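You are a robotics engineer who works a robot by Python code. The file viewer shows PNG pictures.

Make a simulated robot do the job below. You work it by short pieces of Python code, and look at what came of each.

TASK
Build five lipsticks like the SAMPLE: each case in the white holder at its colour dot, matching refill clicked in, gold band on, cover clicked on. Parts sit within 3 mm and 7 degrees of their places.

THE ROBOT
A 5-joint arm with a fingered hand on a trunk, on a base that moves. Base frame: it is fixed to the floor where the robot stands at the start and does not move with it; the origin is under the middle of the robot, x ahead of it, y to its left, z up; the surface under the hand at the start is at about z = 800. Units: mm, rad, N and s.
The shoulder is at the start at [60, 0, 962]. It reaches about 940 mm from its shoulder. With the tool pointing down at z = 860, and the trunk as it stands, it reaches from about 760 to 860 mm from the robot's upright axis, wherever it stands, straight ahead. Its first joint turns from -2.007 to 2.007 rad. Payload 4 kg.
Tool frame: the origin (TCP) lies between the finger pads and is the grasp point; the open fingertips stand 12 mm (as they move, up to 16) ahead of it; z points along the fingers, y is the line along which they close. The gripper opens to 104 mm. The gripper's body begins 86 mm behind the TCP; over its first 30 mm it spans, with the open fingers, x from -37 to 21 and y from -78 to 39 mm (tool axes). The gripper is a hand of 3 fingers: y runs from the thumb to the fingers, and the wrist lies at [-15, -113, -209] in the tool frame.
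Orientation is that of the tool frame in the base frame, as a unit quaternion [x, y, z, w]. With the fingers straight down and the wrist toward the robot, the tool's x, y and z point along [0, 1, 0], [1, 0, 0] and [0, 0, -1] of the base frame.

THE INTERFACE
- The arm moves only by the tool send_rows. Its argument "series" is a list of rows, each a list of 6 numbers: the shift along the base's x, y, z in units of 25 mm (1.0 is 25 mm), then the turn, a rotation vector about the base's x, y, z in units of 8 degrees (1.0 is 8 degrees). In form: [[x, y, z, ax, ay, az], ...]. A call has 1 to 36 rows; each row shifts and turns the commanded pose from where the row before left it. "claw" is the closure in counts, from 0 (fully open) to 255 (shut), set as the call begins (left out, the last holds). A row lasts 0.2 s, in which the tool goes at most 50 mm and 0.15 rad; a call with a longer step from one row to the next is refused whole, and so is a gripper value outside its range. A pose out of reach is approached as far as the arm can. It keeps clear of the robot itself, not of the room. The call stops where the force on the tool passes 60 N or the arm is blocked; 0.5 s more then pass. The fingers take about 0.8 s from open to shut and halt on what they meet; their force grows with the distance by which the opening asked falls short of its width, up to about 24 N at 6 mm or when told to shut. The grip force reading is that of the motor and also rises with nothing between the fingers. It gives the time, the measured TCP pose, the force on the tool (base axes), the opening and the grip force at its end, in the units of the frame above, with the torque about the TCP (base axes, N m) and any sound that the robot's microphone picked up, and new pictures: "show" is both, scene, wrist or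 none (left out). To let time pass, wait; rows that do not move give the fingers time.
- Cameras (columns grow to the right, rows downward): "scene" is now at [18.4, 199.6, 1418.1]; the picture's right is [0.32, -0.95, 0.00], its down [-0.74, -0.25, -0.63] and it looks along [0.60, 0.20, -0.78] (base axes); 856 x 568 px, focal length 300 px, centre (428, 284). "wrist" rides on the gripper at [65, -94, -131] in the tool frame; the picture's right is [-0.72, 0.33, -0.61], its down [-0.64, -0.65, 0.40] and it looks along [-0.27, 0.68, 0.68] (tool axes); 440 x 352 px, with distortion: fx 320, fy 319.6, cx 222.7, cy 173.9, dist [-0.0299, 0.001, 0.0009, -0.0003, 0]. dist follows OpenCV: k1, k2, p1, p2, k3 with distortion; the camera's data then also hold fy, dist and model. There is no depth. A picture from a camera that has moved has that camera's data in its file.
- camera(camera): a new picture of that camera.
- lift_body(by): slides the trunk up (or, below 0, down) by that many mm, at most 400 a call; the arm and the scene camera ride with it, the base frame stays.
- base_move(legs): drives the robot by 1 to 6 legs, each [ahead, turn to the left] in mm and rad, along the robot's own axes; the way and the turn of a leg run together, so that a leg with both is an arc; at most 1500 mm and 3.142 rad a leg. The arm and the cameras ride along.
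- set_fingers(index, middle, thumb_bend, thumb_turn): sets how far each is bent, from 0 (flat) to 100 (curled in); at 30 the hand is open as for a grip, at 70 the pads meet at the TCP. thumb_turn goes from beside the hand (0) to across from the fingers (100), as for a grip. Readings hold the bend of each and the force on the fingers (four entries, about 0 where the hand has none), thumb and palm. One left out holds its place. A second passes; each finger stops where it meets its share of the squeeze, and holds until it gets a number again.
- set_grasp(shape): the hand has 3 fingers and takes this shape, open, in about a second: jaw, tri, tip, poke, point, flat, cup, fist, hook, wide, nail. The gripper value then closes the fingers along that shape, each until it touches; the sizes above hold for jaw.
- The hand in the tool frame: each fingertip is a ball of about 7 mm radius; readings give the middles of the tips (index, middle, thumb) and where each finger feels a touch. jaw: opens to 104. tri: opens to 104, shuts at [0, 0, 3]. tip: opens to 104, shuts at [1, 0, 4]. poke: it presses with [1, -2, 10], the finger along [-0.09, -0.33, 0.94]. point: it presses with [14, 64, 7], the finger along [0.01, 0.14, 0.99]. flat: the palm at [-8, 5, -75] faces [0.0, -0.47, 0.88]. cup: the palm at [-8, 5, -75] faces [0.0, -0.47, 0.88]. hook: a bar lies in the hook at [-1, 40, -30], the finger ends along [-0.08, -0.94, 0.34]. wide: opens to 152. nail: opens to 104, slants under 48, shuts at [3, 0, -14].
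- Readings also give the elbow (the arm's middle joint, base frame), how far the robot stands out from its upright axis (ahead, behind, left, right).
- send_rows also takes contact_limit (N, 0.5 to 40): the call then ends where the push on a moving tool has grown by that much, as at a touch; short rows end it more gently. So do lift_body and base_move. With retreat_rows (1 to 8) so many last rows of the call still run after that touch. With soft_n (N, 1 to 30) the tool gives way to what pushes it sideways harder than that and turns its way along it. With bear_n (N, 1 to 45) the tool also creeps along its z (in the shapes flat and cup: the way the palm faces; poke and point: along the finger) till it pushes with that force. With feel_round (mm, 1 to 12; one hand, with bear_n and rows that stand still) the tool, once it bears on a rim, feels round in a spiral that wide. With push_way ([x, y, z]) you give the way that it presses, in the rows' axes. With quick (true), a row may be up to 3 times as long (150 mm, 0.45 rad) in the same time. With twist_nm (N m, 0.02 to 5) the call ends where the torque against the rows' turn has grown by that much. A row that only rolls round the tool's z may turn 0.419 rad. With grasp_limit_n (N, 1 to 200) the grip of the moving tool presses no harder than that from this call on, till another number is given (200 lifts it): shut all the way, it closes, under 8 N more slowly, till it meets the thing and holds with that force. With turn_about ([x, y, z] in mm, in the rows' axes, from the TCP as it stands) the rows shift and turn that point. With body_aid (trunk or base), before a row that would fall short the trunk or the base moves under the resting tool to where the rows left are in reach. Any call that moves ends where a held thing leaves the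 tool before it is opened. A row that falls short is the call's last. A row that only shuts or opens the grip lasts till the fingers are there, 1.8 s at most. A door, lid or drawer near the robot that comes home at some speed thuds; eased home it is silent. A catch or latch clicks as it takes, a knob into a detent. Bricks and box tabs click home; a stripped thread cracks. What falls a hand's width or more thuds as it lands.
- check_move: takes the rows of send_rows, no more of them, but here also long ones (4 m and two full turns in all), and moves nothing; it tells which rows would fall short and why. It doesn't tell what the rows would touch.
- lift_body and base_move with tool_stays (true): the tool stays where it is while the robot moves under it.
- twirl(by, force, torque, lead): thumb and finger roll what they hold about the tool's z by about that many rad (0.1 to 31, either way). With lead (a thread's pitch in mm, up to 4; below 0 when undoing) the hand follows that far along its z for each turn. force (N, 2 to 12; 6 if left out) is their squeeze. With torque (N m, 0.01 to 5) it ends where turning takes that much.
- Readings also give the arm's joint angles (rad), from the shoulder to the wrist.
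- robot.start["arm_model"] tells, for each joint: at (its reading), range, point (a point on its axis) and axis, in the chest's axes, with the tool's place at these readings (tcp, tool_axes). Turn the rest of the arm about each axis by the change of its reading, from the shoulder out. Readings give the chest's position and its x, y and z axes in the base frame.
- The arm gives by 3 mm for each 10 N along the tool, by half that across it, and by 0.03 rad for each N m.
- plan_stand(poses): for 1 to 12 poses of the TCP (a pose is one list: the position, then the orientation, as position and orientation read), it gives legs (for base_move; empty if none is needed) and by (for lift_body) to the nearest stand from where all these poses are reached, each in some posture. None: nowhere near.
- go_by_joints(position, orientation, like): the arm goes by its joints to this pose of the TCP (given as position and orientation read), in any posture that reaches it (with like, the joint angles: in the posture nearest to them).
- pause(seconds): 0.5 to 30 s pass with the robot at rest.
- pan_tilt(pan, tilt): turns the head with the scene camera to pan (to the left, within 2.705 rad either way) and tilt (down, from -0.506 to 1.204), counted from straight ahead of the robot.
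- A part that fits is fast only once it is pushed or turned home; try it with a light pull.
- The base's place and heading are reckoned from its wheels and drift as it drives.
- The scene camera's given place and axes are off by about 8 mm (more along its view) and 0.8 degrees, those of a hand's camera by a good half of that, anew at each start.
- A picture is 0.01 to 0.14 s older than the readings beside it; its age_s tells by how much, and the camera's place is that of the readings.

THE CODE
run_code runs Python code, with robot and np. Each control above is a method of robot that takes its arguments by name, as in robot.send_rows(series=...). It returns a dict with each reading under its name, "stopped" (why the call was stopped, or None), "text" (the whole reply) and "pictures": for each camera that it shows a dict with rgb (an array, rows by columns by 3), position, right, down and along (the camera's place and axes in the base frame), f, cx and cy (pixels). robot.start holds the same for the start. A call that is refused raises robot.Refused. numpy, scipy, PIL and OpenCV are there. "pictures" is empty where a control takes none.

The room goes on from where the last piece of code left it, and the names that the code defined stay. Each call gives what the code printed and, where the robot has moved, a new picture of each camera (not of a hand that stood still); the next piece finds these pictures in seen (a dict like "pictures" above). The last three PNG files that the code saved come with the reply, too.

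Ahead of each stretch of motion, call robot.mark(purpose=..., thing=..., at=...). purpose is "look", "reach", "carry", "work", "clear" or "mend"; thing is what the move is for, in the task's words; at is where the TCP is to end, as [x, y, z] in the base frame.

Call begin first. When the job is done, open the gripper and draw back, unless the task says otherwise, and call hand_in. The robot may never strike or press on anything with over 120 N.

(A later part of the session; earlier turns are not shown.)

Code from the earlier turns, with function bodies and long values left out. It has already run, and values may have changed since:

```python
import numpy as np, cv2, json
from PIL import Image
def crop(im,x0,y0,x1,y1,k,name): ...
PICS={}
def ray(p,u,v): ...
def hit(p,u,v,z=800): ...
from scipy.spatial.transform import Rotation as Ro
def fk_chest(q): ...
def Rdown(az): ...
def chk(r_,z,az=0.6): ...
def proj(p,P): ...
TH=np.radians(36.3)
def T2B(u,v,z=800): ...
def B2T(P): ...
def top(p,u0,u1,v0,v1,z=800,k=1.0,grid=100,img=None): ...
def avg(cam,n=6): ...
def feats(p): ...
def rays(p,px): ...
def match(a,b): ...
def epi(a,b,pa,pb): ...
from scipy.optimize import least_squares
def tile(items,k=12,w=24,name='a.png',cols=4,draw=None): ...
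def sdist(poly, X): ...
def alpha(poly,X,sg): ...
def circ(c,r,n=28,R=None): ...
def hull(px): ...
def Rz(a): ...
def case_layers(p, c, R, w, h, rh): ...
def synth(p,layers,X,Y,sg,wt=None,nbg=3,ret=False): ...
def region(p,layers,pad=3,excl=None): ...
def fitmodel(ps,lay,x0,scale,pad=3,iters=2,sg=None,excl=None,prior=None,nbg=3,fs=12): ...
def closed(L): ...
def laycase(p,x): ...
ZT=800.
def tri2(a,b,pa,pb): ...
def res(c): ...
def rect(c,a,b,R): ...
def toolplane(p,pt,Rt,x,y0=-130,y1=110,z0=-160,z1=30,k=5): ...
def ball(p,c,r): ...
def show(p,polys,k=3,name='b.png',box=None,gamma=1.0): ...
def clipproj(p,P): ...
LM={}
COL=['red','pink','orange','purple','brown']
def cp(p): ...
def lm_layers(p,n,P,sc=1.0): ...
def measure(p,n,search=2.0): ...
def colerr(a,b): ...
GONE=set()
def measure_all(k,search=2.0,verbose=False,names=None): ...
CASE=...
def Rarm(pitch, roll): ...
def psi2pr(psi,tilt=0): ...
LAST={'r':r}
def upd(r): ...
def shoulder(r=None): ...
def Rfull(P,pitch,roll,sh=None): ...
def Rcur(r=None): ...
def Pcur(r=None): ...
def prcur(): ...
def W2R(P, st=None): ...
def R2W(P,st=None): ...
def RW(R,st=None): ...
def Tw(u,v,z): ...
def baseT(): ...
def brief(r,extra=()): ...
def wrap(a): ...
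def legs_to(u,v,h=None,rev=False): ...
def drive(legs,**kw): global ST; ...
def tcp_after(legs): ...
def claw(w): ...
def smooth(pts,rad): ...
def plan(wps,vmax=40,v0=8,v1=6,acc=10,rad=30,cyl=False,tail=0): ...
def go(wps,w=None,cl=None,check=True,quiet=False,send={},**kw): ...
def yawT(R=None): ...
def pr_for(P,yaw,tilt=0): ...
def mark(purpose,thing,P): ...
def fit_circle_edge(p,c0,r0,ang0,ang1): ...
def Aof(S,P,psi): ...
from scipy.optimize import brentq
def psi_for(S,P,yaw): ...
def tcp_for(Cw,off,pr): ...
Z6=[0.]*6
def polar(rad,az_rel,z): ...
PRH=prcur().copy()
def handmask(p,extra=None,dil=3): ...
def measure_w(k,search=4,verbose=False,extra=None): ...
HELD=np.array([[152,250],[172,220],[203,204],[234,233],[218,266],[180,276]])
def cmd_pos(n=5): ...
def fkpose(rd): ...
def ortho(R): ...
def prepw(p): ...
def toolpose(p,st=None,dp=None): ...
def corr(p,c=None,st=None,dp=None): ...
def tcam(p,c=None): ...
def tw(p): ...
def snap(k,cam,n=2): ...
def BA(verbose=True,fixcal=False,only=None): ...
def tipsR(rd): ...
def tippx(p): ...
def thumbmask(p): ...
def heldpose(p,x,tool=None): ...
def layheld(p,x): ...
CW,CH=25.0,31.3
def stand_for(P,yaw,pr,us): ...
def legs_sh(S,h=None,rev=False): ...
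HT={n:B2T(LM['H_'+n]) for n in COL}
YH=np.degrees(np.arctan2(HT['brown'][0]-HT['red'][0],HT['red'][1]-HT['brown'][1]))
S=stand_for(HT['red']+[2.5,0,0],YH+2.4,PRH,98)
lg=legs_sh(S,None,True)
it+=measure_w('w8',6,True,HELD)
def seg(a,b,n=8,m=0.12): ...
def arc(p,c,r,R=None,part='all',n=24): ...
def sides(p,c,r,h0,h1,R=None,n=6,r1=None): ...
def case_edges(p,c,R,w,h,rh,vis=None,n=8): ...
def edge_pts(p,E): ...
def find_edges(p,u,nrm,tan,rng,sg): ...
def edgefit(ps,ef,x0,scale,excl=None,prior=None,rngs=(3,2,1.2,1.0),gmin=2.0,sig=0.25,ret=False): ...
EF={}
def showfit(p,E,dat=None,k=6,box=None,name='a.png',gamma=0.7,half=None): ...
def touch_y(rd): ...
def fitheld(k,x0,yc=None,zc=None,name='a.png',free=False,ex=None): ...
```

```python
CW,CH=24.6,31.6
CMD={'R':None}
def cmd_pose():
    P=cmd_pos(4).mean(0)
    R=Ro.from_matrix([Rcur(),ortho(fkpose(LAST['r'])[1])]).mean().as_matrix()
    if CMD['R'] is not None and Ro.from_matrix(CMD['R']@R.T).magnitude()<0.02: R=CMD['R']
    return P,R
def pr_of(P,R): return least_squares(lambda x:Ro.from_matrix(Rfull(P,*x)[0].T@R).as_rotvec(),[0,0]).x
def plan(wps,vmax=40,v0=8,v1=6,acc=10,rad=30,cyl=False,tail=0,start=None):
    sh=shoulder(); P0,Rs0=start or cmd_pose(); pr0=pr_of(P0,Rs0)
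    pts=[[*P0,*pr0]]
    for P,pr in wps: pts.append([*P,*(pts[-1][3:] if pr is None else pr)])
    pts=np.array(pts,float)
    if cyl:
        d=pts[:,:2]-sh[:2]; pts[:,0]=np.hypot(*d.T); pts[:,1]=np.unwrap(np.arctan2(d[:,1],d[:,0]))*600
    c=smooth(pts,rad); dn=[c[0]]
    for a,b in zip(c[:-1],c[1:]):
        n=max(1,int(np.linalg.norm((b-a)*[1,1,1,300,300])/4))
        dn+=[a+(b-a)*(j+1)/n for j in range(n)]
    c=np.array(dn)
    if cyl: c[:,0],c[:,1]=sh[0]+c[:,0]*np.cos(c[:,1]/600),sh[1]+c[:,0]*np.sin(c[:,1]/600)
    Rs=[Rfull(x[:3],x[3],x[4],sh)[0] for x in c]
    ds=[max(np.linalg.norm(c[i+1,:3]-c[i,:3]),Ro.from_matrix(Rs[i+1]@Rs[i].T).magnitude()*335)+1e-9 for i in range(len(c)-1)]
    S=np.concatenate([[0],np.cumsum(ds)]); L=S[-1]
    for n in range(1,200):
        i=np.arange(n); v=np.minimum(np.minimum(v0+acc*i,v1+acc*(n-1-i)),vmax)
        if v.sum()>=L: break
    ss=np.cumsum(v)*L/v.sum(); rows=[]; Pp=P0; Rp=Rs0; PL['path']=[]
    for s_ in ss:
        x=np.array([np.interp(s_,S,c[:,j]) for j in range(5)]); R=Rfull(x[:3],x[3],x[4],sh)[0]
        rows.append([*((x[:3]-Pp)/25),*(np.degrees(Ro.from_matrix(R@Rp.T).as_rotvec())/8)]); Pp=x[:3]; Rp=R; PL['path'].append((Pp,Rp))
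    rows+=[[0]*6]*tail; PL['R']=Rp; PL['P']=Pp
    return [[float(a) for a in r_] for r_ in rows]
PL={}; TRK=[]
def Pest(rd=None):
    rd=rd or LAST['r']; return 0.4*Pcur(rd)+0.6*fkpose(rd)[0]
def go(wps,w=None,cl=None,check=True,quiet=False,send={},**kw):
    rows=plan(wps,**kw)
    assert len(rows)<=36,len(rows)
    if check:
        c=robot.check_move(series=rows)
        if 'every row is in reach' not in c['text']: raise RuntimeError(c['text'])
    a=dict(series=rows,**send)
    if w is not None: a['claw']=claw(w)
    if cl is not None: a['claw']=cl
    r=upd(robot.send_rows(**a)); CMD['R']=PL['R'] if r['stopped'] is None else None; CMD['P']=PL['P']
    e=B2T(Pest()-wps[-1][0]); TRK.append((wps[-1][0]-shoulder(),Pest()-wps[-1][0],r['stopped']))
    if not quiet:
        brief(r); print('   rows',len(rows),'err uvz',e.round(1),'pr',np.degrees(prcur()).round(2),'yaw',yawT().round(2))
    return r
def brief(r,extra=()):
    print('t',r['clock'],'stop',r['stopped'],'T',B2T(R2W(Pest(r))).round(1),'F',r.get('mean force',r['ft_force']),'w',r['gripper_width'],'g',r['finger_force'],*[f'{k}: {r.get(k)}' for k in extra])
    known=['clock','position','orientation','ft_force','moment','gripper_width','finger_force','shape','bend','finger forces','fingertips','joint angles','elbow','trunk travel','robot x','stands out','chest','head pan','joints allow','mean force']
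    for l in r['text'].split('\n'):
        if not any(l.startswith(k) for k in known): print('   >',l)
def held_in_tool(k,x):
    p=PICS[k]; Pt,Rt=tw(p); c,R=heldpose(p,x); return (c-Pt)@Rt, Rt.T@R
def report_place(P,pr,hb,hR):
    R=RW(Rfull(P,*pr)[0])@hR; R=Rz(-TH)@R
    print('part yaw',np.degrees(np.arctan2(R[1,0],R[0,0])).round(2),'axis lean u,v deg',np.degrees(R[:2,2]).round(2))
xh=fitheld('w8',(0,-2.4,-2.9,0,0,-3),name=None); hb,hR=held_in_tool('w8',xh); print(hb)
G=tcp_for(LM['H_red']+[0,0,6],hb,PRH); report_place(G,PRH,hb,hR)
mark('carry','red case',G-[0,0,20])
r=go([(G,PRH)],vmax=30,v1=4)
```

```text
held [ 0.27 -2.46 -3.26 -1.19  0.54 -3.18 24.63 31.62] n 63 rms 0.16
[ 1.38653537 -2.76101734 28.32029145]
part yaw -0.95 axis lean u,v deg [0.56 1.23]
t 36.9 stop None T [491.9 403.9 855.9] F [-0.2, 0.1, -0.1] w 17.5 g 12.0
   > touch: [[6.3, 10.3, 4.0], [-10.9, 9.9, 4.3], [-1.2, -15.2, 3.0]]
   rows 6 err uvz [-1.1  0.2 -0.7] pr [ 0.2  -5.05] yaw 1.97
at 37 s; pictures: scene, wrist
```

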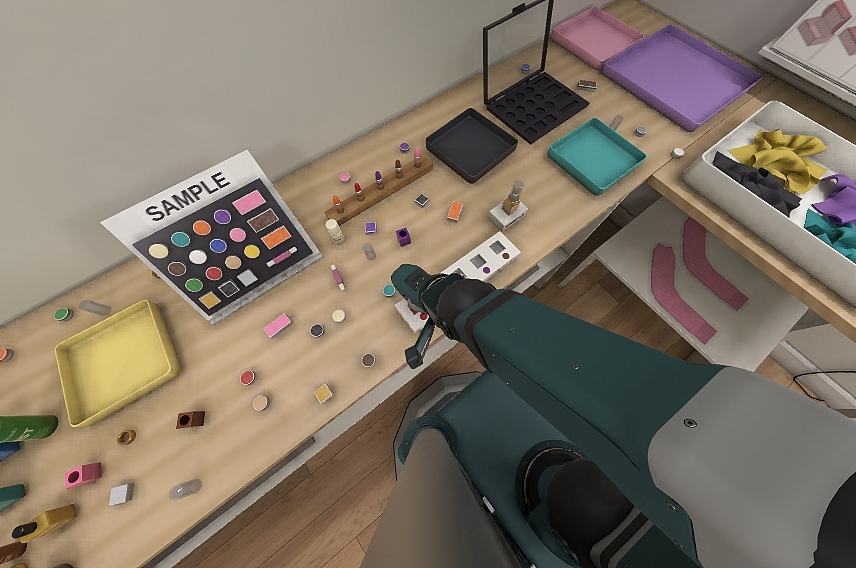

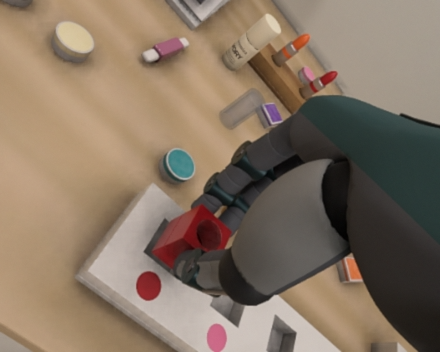

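```python
snap('w9','wrist',3); snap('s10','scene')
measure_all('s10',2); it=measure_w('w9',4,True,HELD); BA()
HT={n:B2T(LM['H_'+n]) for n in COL}
for n in COL: print(n,HT[n].round(2),B2T(LM['D_'+n]).round(2))
def holder_edges(p,h):
    # h: u,v,z,yaw of middle pocket; pitch,pocket,dot offset,dot r, half length, front, back
    c=T2B(h[0],h[1],h[2]); R=Rz(TH+np.radians(h[3])); E=[]
    def quad(pts,n): 
        pts=[c+R@[a,b,0] for a,b in pts]; return [seg(pts[i],pts[(i+1)%4],n[i%2],0.1 if n[i%2]<10 else 0.02) for i in range(4)]
    for i in range(5):
        v=(2-i)*h[4]; a=h[5]/2
        E+=quad([(a,v+a),(a,v-a),(-a,v-a),(-a,v+a)],(6,6)); E.append(arc(p,c+R@[-h[6],v,0],h[7],n=14))
    E+=quad([(h[10],h[8]),(h[10],-h[8]),(-h[9],-h[8]),(-h[9],h[8])],(50,14)); return E
HM=np.array([*HT['orange'],YH,56,26.5,26.7,7.7,145,41,28])
ps=[cp(PICS[k]) for k in ['w7','w8','w9']]; ex=[handmask(PICS[k],HELD) for k in ['w7','w8','w9']]
HM=edgefit(ps,holder_edges,HM,[.5]*11,ex,lambda x:(x-HM)/3); print(HM.round(2),EF['n'],EF['rms'],EF['sd'].round(2))
showfit(ps[2],holder_edges(ps[2],HM),EF['dat'][2],k=5,box=(60,150,330,352),name='b.png')
xh=fitheld('w9',(0,-2.45,-2.9,0,0,-3)); c,R=heldpose(PICS['w9'],xh); print('bottom - pocket',B2T(c-LM['H_red']).round(2),np.degrees((Rz(-TH)@R)[:2,2]).round(2),np.degrees(np.arctan2(R[1,0],R[0,0])-TH))
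```

```text
w9 P_pink [-1.  -0.9] 0.97 9.5 0.02 True
w9 P_teal [-1.7 -0.8] 1.03 8.3 0.01 True
w9 P_cream [-1.7 -1.3] 1.01 5.5 0.01 True
w9 D_red [-2.1 -1.5] 1.03 8.7 0.06 True
scene [-0.11  0.46 -8.76  0.9  -0.27 -0.32] wrist [ 4.64  0.85 -5.67 -0.34  0.57  0.1 ] sd [0.45 0.49 0.58 0.08 0.08 0.07]
stand 2 [ 0.98  7.78 -1.01] [0.17 0.49 0.02]
{'s10': (20, 0.08), 's9': (14, 0.17), 'w8': (6, 0.13, [0.3, -0.5, 0.4]), 'w9': (4, 0.19, [0.4, -0.7, 0.3])}
z pans 813.09 z holder 821.67 z sockets 831.6
red [490.53 403.48 821.66] [463.75 403.25 821.62]
pink [490.91 347.38 821.64] [464.1  347.17 821.69]
orange [491.34 291.32 821.69] [464.51 291.08 821.7 ]
purple [491.68 235.22 821.67] [464.79 234.97 821.66]
brown [492.16 179.22 821.66] [465.25 178.89 821.68]
[4.9138e+02 2.9127e+02 8.2149e+02 3.9000e-01 5.6100e+01 2.6600e+01
 2.6810e+01 7.8200e+00 1.4517e+02 3.9930e+01 2.8010e+01] 337 0.08846580883973715 [0.04 0.05 0.05 0.02 0.03 0.04 0.05 0.02 0.06 0.04 0.04]
held [-0.13 -2.51 -3.29 -0.92  0.4  -2.46 24.65 31.63] n 65 rms 0.12
bottom - pocket [-1.15 -1.08  6.36] [0.39 0.92] -0.5429245457404
at 37 s; pictures: b.png, a.png
```

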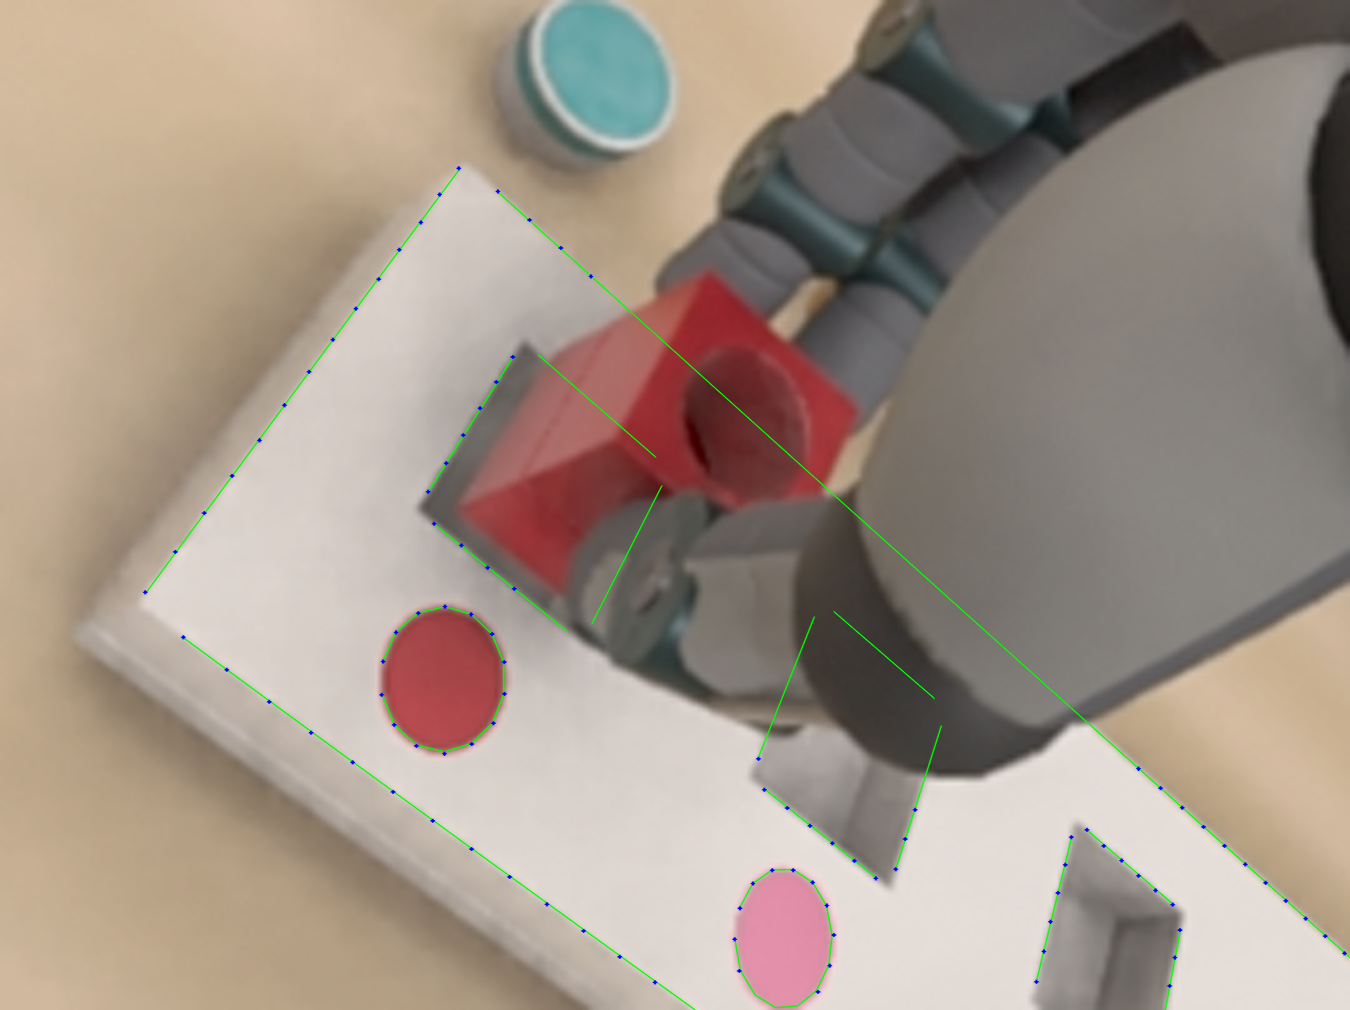

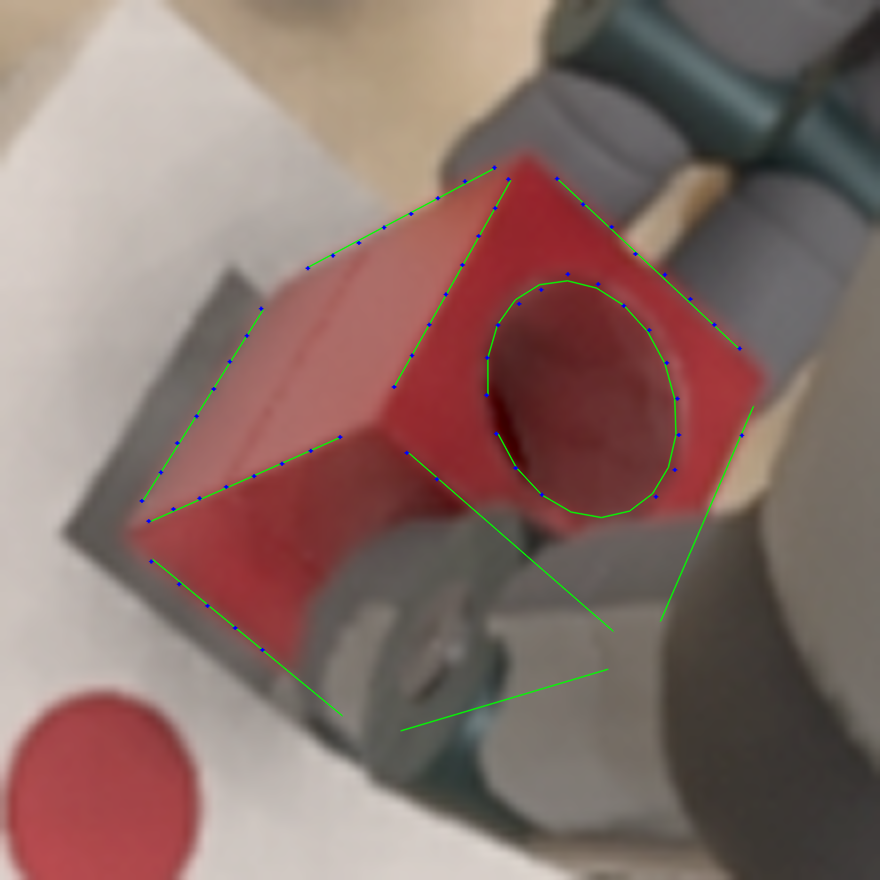

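```python
def dT(du,dv,dz): return Tw(du,dv,dz)-Tw(0,0,0)
P0=CMD['P'].copy()
G=P0+dT(1.15,0.95,-21.5)
mark('carry','red case',G)
r=go([(P0+dT(1.15,0.95,-3),PRH),(G,PRH)],rad=1,v0=3,v1=2,acc=1,vmax=4,send=dict(contact_limit=3))
print(r['fingertips'],r['finger forces'],r['ft_force'])
snap('w10','wrist'); it=measure_w('w10',4,False,HELD); BA(False)
xh=fitheld('w10',(0,-2.45,-2.9,0,0,-3),ex=None); c,R=heldpose(PICS['w10'],xh); print('bottom - pocket',B2T(c-LM['H_red']).round(2))
```

```text
t 39.2 stop stopped in row 7: the force on the tool changed by as much as was asked; the commanded pose now lies on the row's line, as far along as the tool got T [494.9 404.2 834.7] F [0.0, 0.2, 1.2] w 17.5 g 12.2
   > touch: [[7.3, 9.8, 3.6], [-11.1, 10.6, 5.0], [-0.9, -15.4, 3.4]]
   > stopped in row 7: the force on the tool changed by as much as was asked; the commanded pose now lies on the row's line, as far along as the tool got
   rows 7 err uvz [ 0.6 -0.4 -0.3] pr [ 0.05 -5.44] yaw 2.38
[[5.8, 14.0, 3.4], [-11.8, 13.6, 4.0], [-1.3, -19.9, 2.5]] [8.7, 4.1, 0.1, 0.1, 12.8, 0.0] [0.0, 0.2, 1.2]
held [-0.76 -2.44 -3.11 -1.5  -0.18 -2.13 24.62 31.6 ] n 59 rms 0.2
bottom - pocket [  1.56  -1.52 -14.69]
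at 39 s; pictures: scene, wrist, a.png
```

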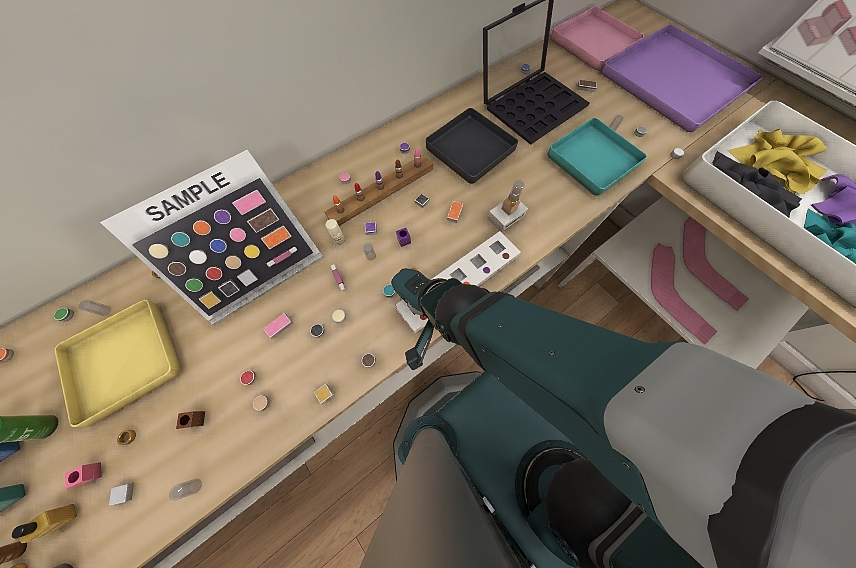

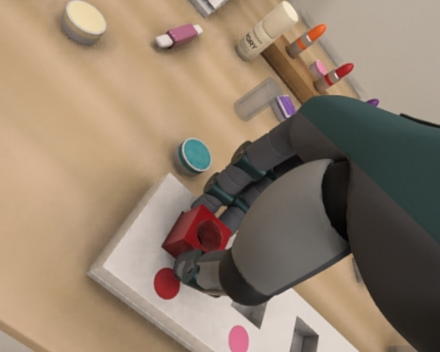

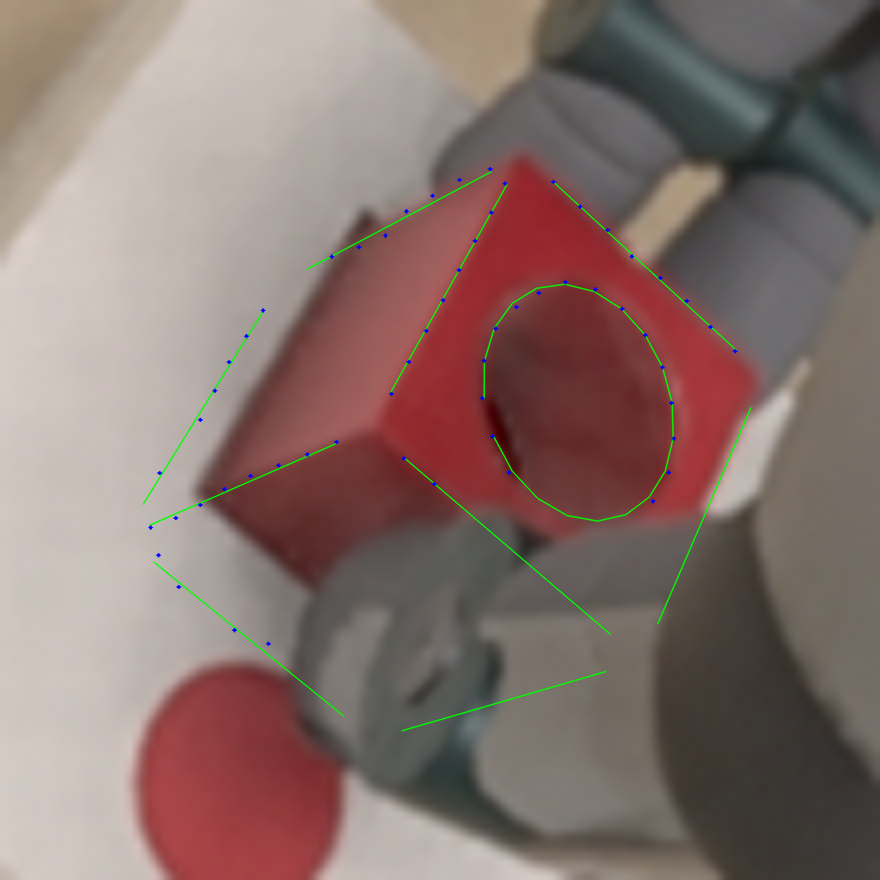

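```python
def release(w,thing):
    mark('clear',thing,Pcur())
    r=upd(robot.send_rows(series=[Z6],claw=claw(w))); brief(r,['finger forces']); return r
def fitcase(n,ks_,x0=None):
    ps=[cp(PICS[k]) for k in ks_]; x0=np.array(x0 if x0 is not None else CASE[n],float)
    x,e=fitmodel(ps,lambda p,x:laycase(p,[*x,CW+0.2,CH,8.1]),x0,np.array([1,1,3]),iters=3,pad=2.5); print(n,x.round(2),round(e,1)); return x
CASE['purple']=fitcase('purple',['s10'],[*B2T(LM['S_purple'])[:2],-12.6])
def grasp_case(n,yaw=None,pr=None,zg=828.7):
    c=CASE[n]; Cw=T2B(c[0],c[1],zg-3.8)
    if pr is None: pr=pr_for(W2R(Cw),(c[2] if yaw is None else yaw)+2.5)
    return tcp_for(Cw,[-2,-2.4,3.8],pr),pr
G,PRH=grasp_case('purple'); print(B2T(R2W(G)),np.degrees(PRH))
release(42,'red case')
mark('reach','purple case',G)
r=go([(Pcur()+[0,0,42],None),(G+[0,0,45],PRH),(G,PRH)],rad=22,vmax=34,v1=4)
```

```text
purple [640.62 328.56 -13.17] 16.7
[643.34069388 330.05470569 828.7193359 ] [0.00361968 0.92893147]
t 40.4 stop None T [495.1 404.2 834.4] F [-0.03, 0.07, 0.8] w 41.8 g 0.1 finger forces: [0.0, 0.1, 0.0, 0.0, 0.0, 0.0]
t 43.0 stop None T [643.4 329.7 828.1] F [-0.3, -1.3, 0.0] w 41.4 g 0.0
   rows 11 err uvz [ 0.  -0.4 -0.6] pr [0.21 0.77] yaw -10.4
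at 43 s; pictures: scene, wrist
```

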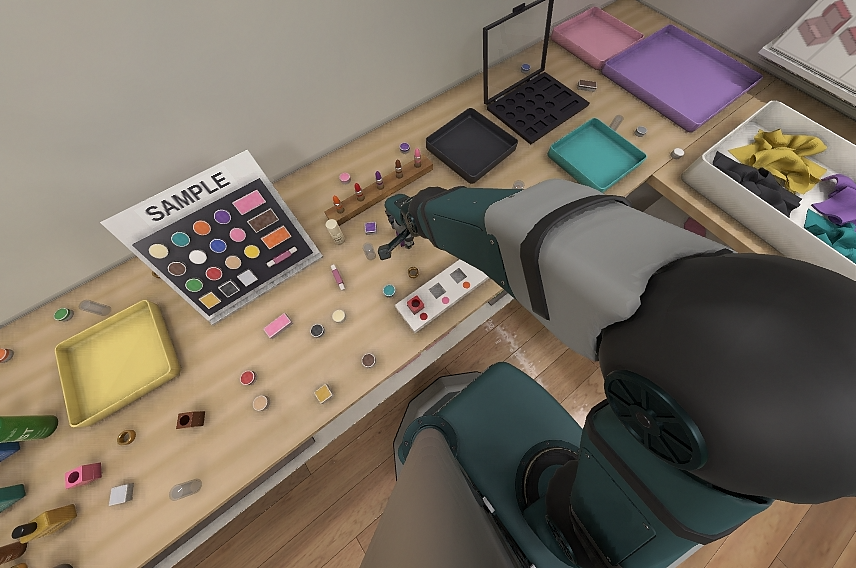

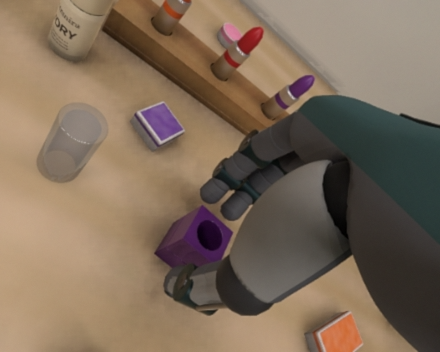

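```python
snap('w11','wrist',4); snap('s11','scene')
def check_case(k,n):
    p=cp(PICS[k]); vis=[True,True,False,False]; Pt,Rt=tw(p); yt=yawT(Rt@np.eye(3)) if False else np.degrees(np.arctan2(Rt[1,1],Rt[0,1])-TH)
    y0=CASE[n][2]+90*np.round((yt-CASE[n][2])/90)
    ef=lambda p,x:case_edges(p,T2B(x[0],x[1],ZT),Rz(TH+np.radians(x[2])),CW,CH,8.1,vis)
    x=edgefit([p],ef,[*CASE[n][:2],y0],[1,1,2],[thumbmask(PICS[k])],rngs=(4,3,2,1.2,1))
    t=(T2B(x[0],x[1],ZT+CH)-Pt)@Rt
    print(n,x.round(2),'n',EF['n'],round(EF['rms'],2),'top in tool',t.round(2),'rel yaw',round(x[2]-yt,1)); showfit(p,ef(p,x),EF['dat'][0],k=6,half=55); return x,t
x,tt=check_case('w11','purple')
show(cp(PICS['w11']),[],k=5,box=(20,0,330,200),name='b.png',gamma=0.8)
```

```text
purple [640.5  329.59 -13.74] n 69 0.13 top in tool [-0.77 -2.63 -3.38] rel yaw -3.3
at 43 s; pictures: a.png, b.png
```

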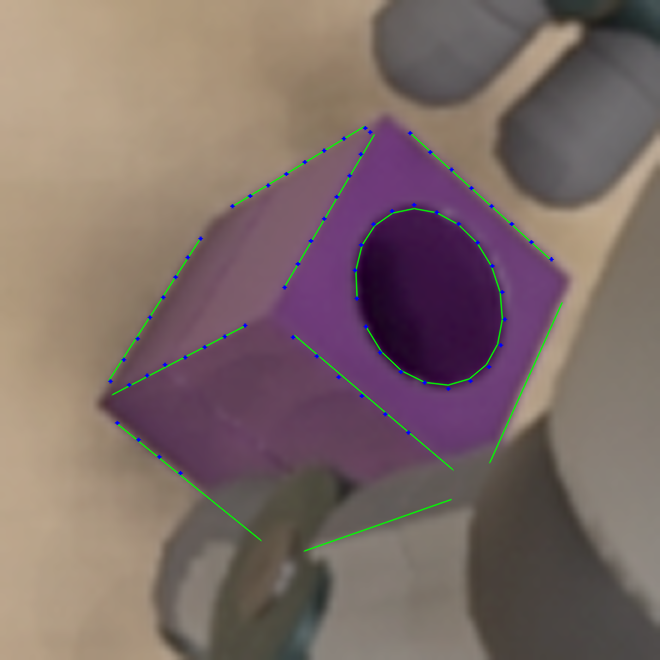

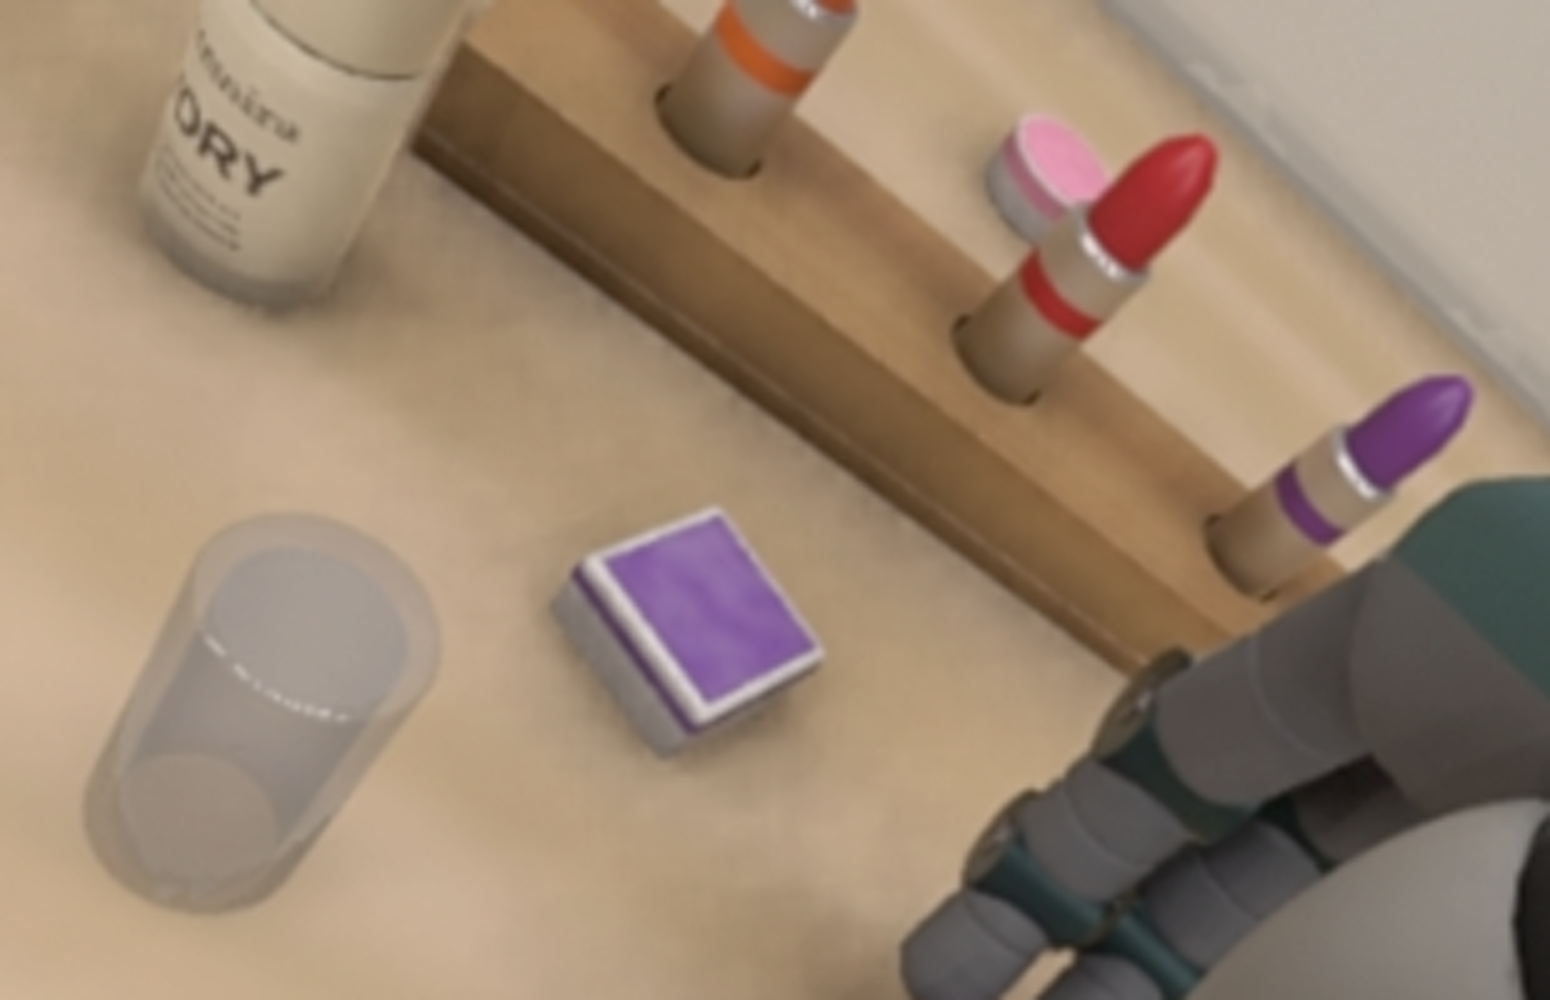

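```python
def grip(thing,lim=12):
    mark('reach',thing,Pcur())
    r=upd(robot.send_rows(series=[Z6],claw=255,grasp_limit_n=lim)); brief(r,['finger forces','fingertips']); return r
measure_w('w11',4); 
r=grip('purple case'); GONE.add('S_purple'); TY=[touch_y(r)]
snap('w12','wrist'); xh=fitheld('w12',(-1,TY[0],tt[2],0,0,-3),name=None)
hb,hR=held_in_tool('w12',xh)
ydiff=xh[5]
S=stand_for(HT['purple']+[2.4,1.5,0],YH-ydiff,PRH,110); print('stand',S)
ps=psi_for(S,HT['brown']+[2.4,1.5,0],YH+2.7); print('brown psi',ps,'pick tool yaw',Aof(S,CASE['brown'],ps))
HC=-50
R_,A_=Rfull(T2B(*HT['purple'][:2]),*PRH,sh=T2B(*S)); d=HT['purple'][:2]+[2.4,1.5]-S
P2=polar(np.hypot(*d),np.degrees(np.arctan2(d[1],d[0]))-HC,945)
mark('carry','purple case',P2)
r=go([(Pcur()+[0,0,110],PRH),(P2,PRH)],rad=60,cyl=True,vmax=42); TY.append(touch_y(r))
```

```text
t 44.3 stop None T [643.5 329.6 828.8] F [0.12, 0.08, 0.29] w 20.4 g 12.0 finger forces: [3.3, 1.0, 0.0, 0.0, 4.3, 0.0] fingertips: [[6.2, 17.5, 4.7], [-11.0, 16.7, 3.8], [-0.4, -19.8, 2.7]]
   > touch: [[5.7, 10.1, 4.3], [-11.1, 11.4, 4.2], [-0.1, -13.4, 2.7]]
held [-1.22 -2.02 -2.12 -0.06  0.67 -2.8  24.59 31.61] n 60 rms 0.08
stand [110.        194.4950881]
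brown psi 6.620898466746102 pick tool yaw 61.37347435773252
t 47.2 stop None T [433.  197.  942.9] F [-1.3, -0.1, -0.3] w 19.4 g 11.7
   > touch: [[6.7, 12.0, 4.5], [-10.9, 12.2, 3.9], [0.2, -12.7, 2.7]]
   rows 12 err uvz [-0.1 -1.1 -2.1] pr [0.17 0.98] yaw -35.85
at 47 s; pictures: scene, wrist
```

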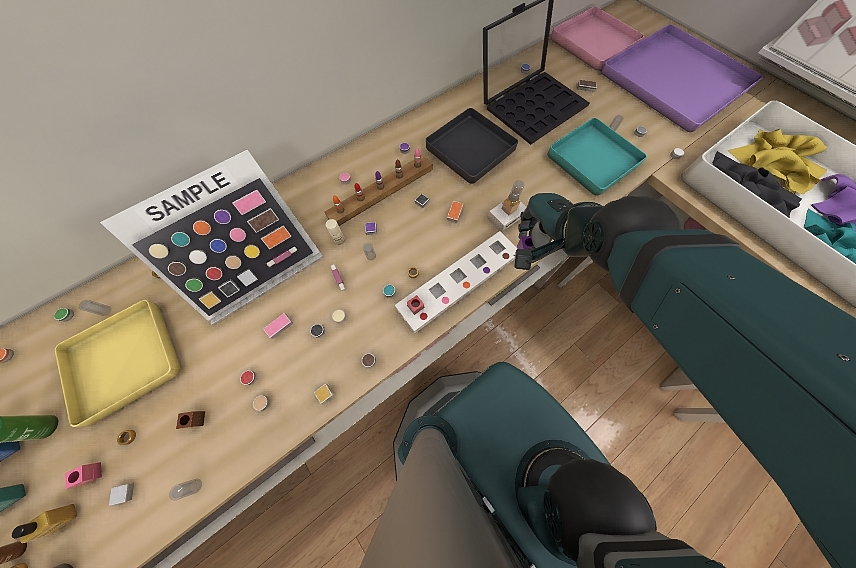

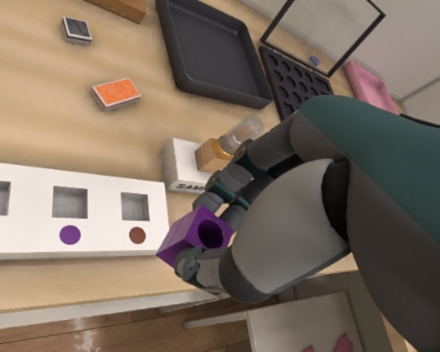

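```python
snap('w13','wrist',3); snap('s12','scene'); print(r['finger forces'])
HELD=np.array([[152,250],[172,218],[203,202],[238,233],[218,268],[180,278]])
measure_all('s12',2); measure_w('w13',4,False,HELD); BA()
xh=fitheld('w13',(-1,-0.6,-3,0,0,-3))
HT={n:B2T(LM['H_'+n]) for n in COL}
S=stand_for(HT['purple']+[0.6,1.5,0],YH-xh[5],PRH,110); print('stand',S)
lg=legs_sh(S,HC); print(lg,B2T(R2W(tcp_after(lg))))
show(cp(PICS['w13']),[],k=10,box=(160,100,280,200),name='b.png')
mark('carry','purple case',tcp_after(lg))
r=drive(lg); TY.append(touch_y(r))
```

```text
[7.5, 4.0, 0.0, 0.0, 11.5, 0.0]
scene [-0.13  0.48 -8.77  0.9  -0.27 -0.32] wrist [ 4.71  0.98 -5.74 -0.35  0.61  0.09] sd [0.39 0.43 0.53 0.07 0.07 0.07]
stand 2 [ 0.98  7.82 -1.01] [0.16 0.45 0.01]
{'s10': (20, 0.09), 's12': (23, 0.05), 's9': (14, 0.18), 'w10': (3, 0.21, [0.3, -0.6, 0.2]), 'w13': (5, 0.08, [-0.1, -0.8, 0.1]), 'w8': (6, 0.08, [0.2, -0.3, 0.4]), 'w9': (4, 0.14, [0.3, -0.5, 0.2])}
z pans 812.98 z holder 821.65 z sockets 831.54
held [-1.4  -0.93 -2.6  -1.01  1.73 -0.65 24.6  31.62] n 58 rms 0.13
stand [110.         208.98032229]
base to [ 71. 255.] -50
[[0.0, -0.18286002228934378], [213.86339439056684, 0.0], [0.0, 0.8606170505062422]] [495.78317978 250.50750557 944.08325   ]
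t 51.6 stop None T [497.2 246.4 943.7] F [-0.3, 0.1, 0.0] w 18.7 g 12.8 robot x, y, heading: [-91.3, 246.4, -0.247] stands out: [325.0, 286.0, 366.0, 326.0]
   > touch: [[5.6, 11.5, 3.5], [-11.1, 10.8, 4.0], [-0.4, -13.9, 2.7]]
base [ 74.4 260.1 -51.3]
at 52 s; pictures: scene, wrist, a.png, b.png
```

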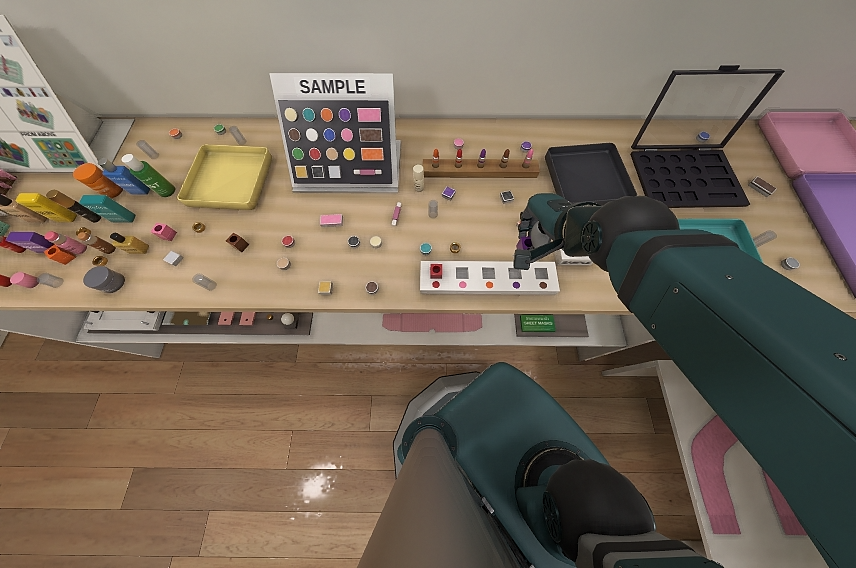

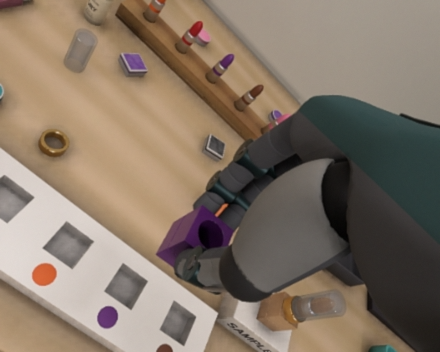

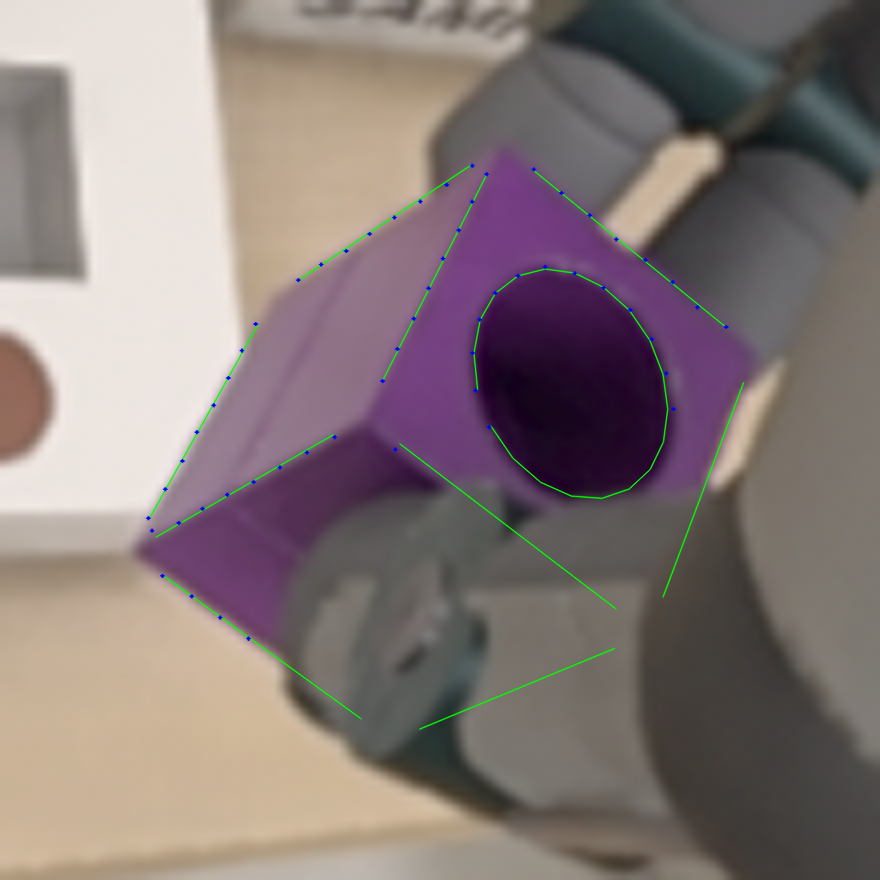

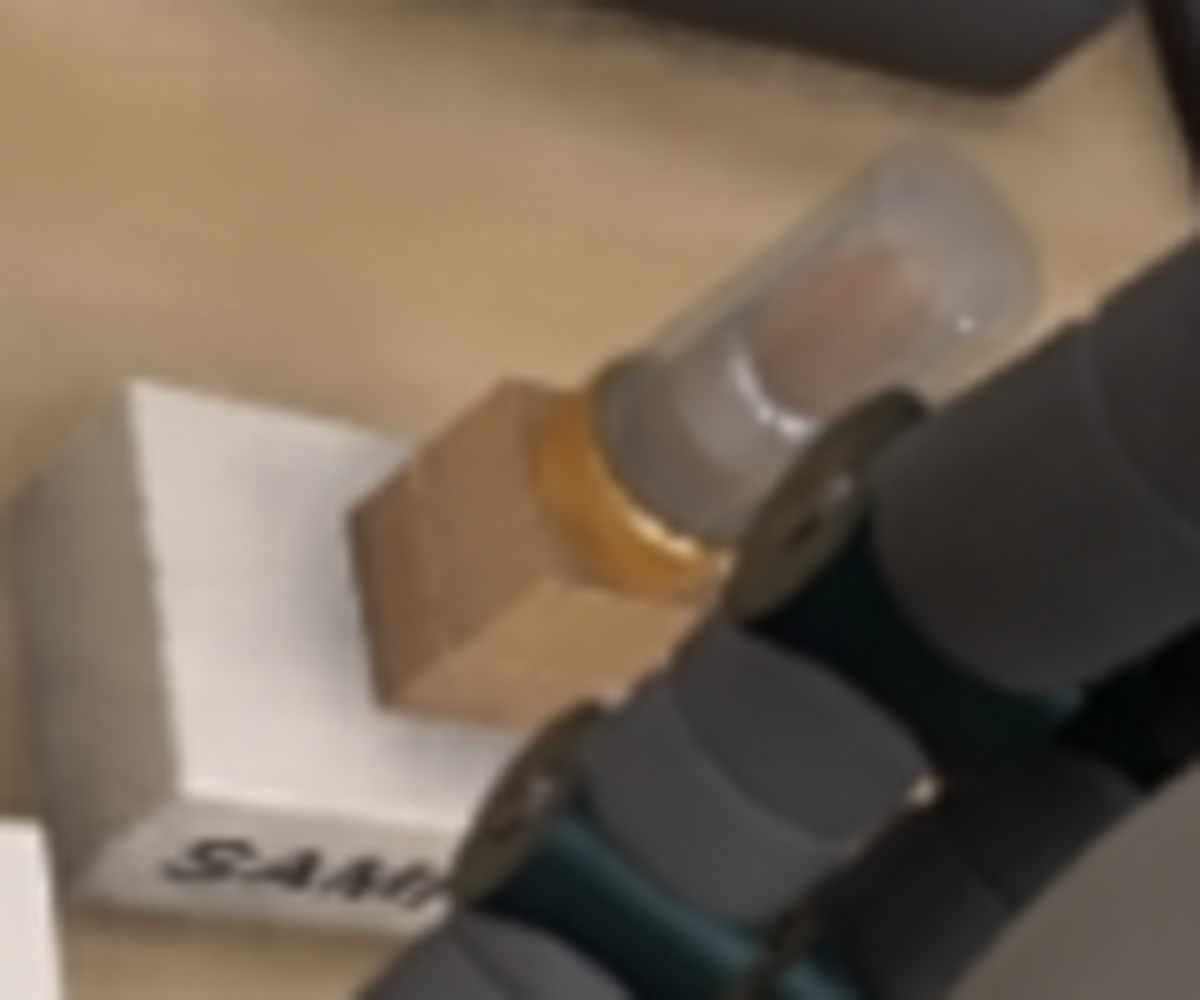

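```python
snap('w14','wrist',4); snap('s13','scene')
def localize(ks_,kw=None,extra=None,search=8):
    measure_all(ks_,search); BA(False); measure_all(ks_,2)
    if kw: measure_w(kw,5,False,extra)
    BA(); print('base',baseT().round(1),'shoulder',B2T(R2W(shoulder())).round(1))
GONE|={'H_red'}
localize('s13','w14',HELD)
print(TY)
xh=fitheld('w14',(-1.3,-0.9,-2.8,0,0,-1),name=None); hb,hR=held_in_tool('w14',xh); print(hb)
G=tcp_for(LM['H_purple']+[0,0,5],hb,PRH); report_place(G,PRH,hb,hR)
show(cp(PICS['w14']),[],k=10,box=(215,270,360,352),name='b.png')
mark('carry','purple case',G-[0,0,19])
r=go([(G+[0,0,30],PRH),(G,PRH)],vmax=26,v1=2,acc=5,rad=15); TY.append(touch_y(r))
```

```text
scene [-0.12  0.45 -8.79  0.9  -0.27 -0.32] wrist [ 4.8   1.12 -5.82 -0.35  0.59  0.09] sd [0.38 0.4  0.5  0.07 0.06 0.06]
stand 3 [-1.28  4.35 -0.81] [0.16 0.3  0.02]
{'s13': (24, 0.06), 'w14': (5, 0.04, [-0.3, -0.8, -0.3])}
z pans 813.02 z holder 821.73 z sockets 831.62
base [ 74.1 258.2 -51.1] shoulder [111.8 211.5 961.6]
[np.float64(-1.3250000000000002), np.float64(-0.2999999999999998), np.float64(-1.375)]
held [-2.040e+00 -1.320e+00 -2.340e+00 -4.000e-02  3.000e-02 -2.000e-02
  2.461e+01  3.162e+01] n 59 rms 0.17
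[-2.30335138 -1.36346254 29.25563351]
part yaw 0.77 axis lean u,v deg [ 0.09 -0.08]
t 53.6 stop None T [494.  236.9 855.7] F [0.0, 0.1, 0.0] w 19.5 g 12.3
   > touch: [[5.6, 11.5, 3.5], [-9.5, 10.8, 4.0], [0.9, -13.1, 3.2]]
   rows 8 err uvz [ 1.  -0.4 -0.3] pr [-0.14  0.84] yaw 0.84
at 54 s; pictures: scene, wrist, b.png
```

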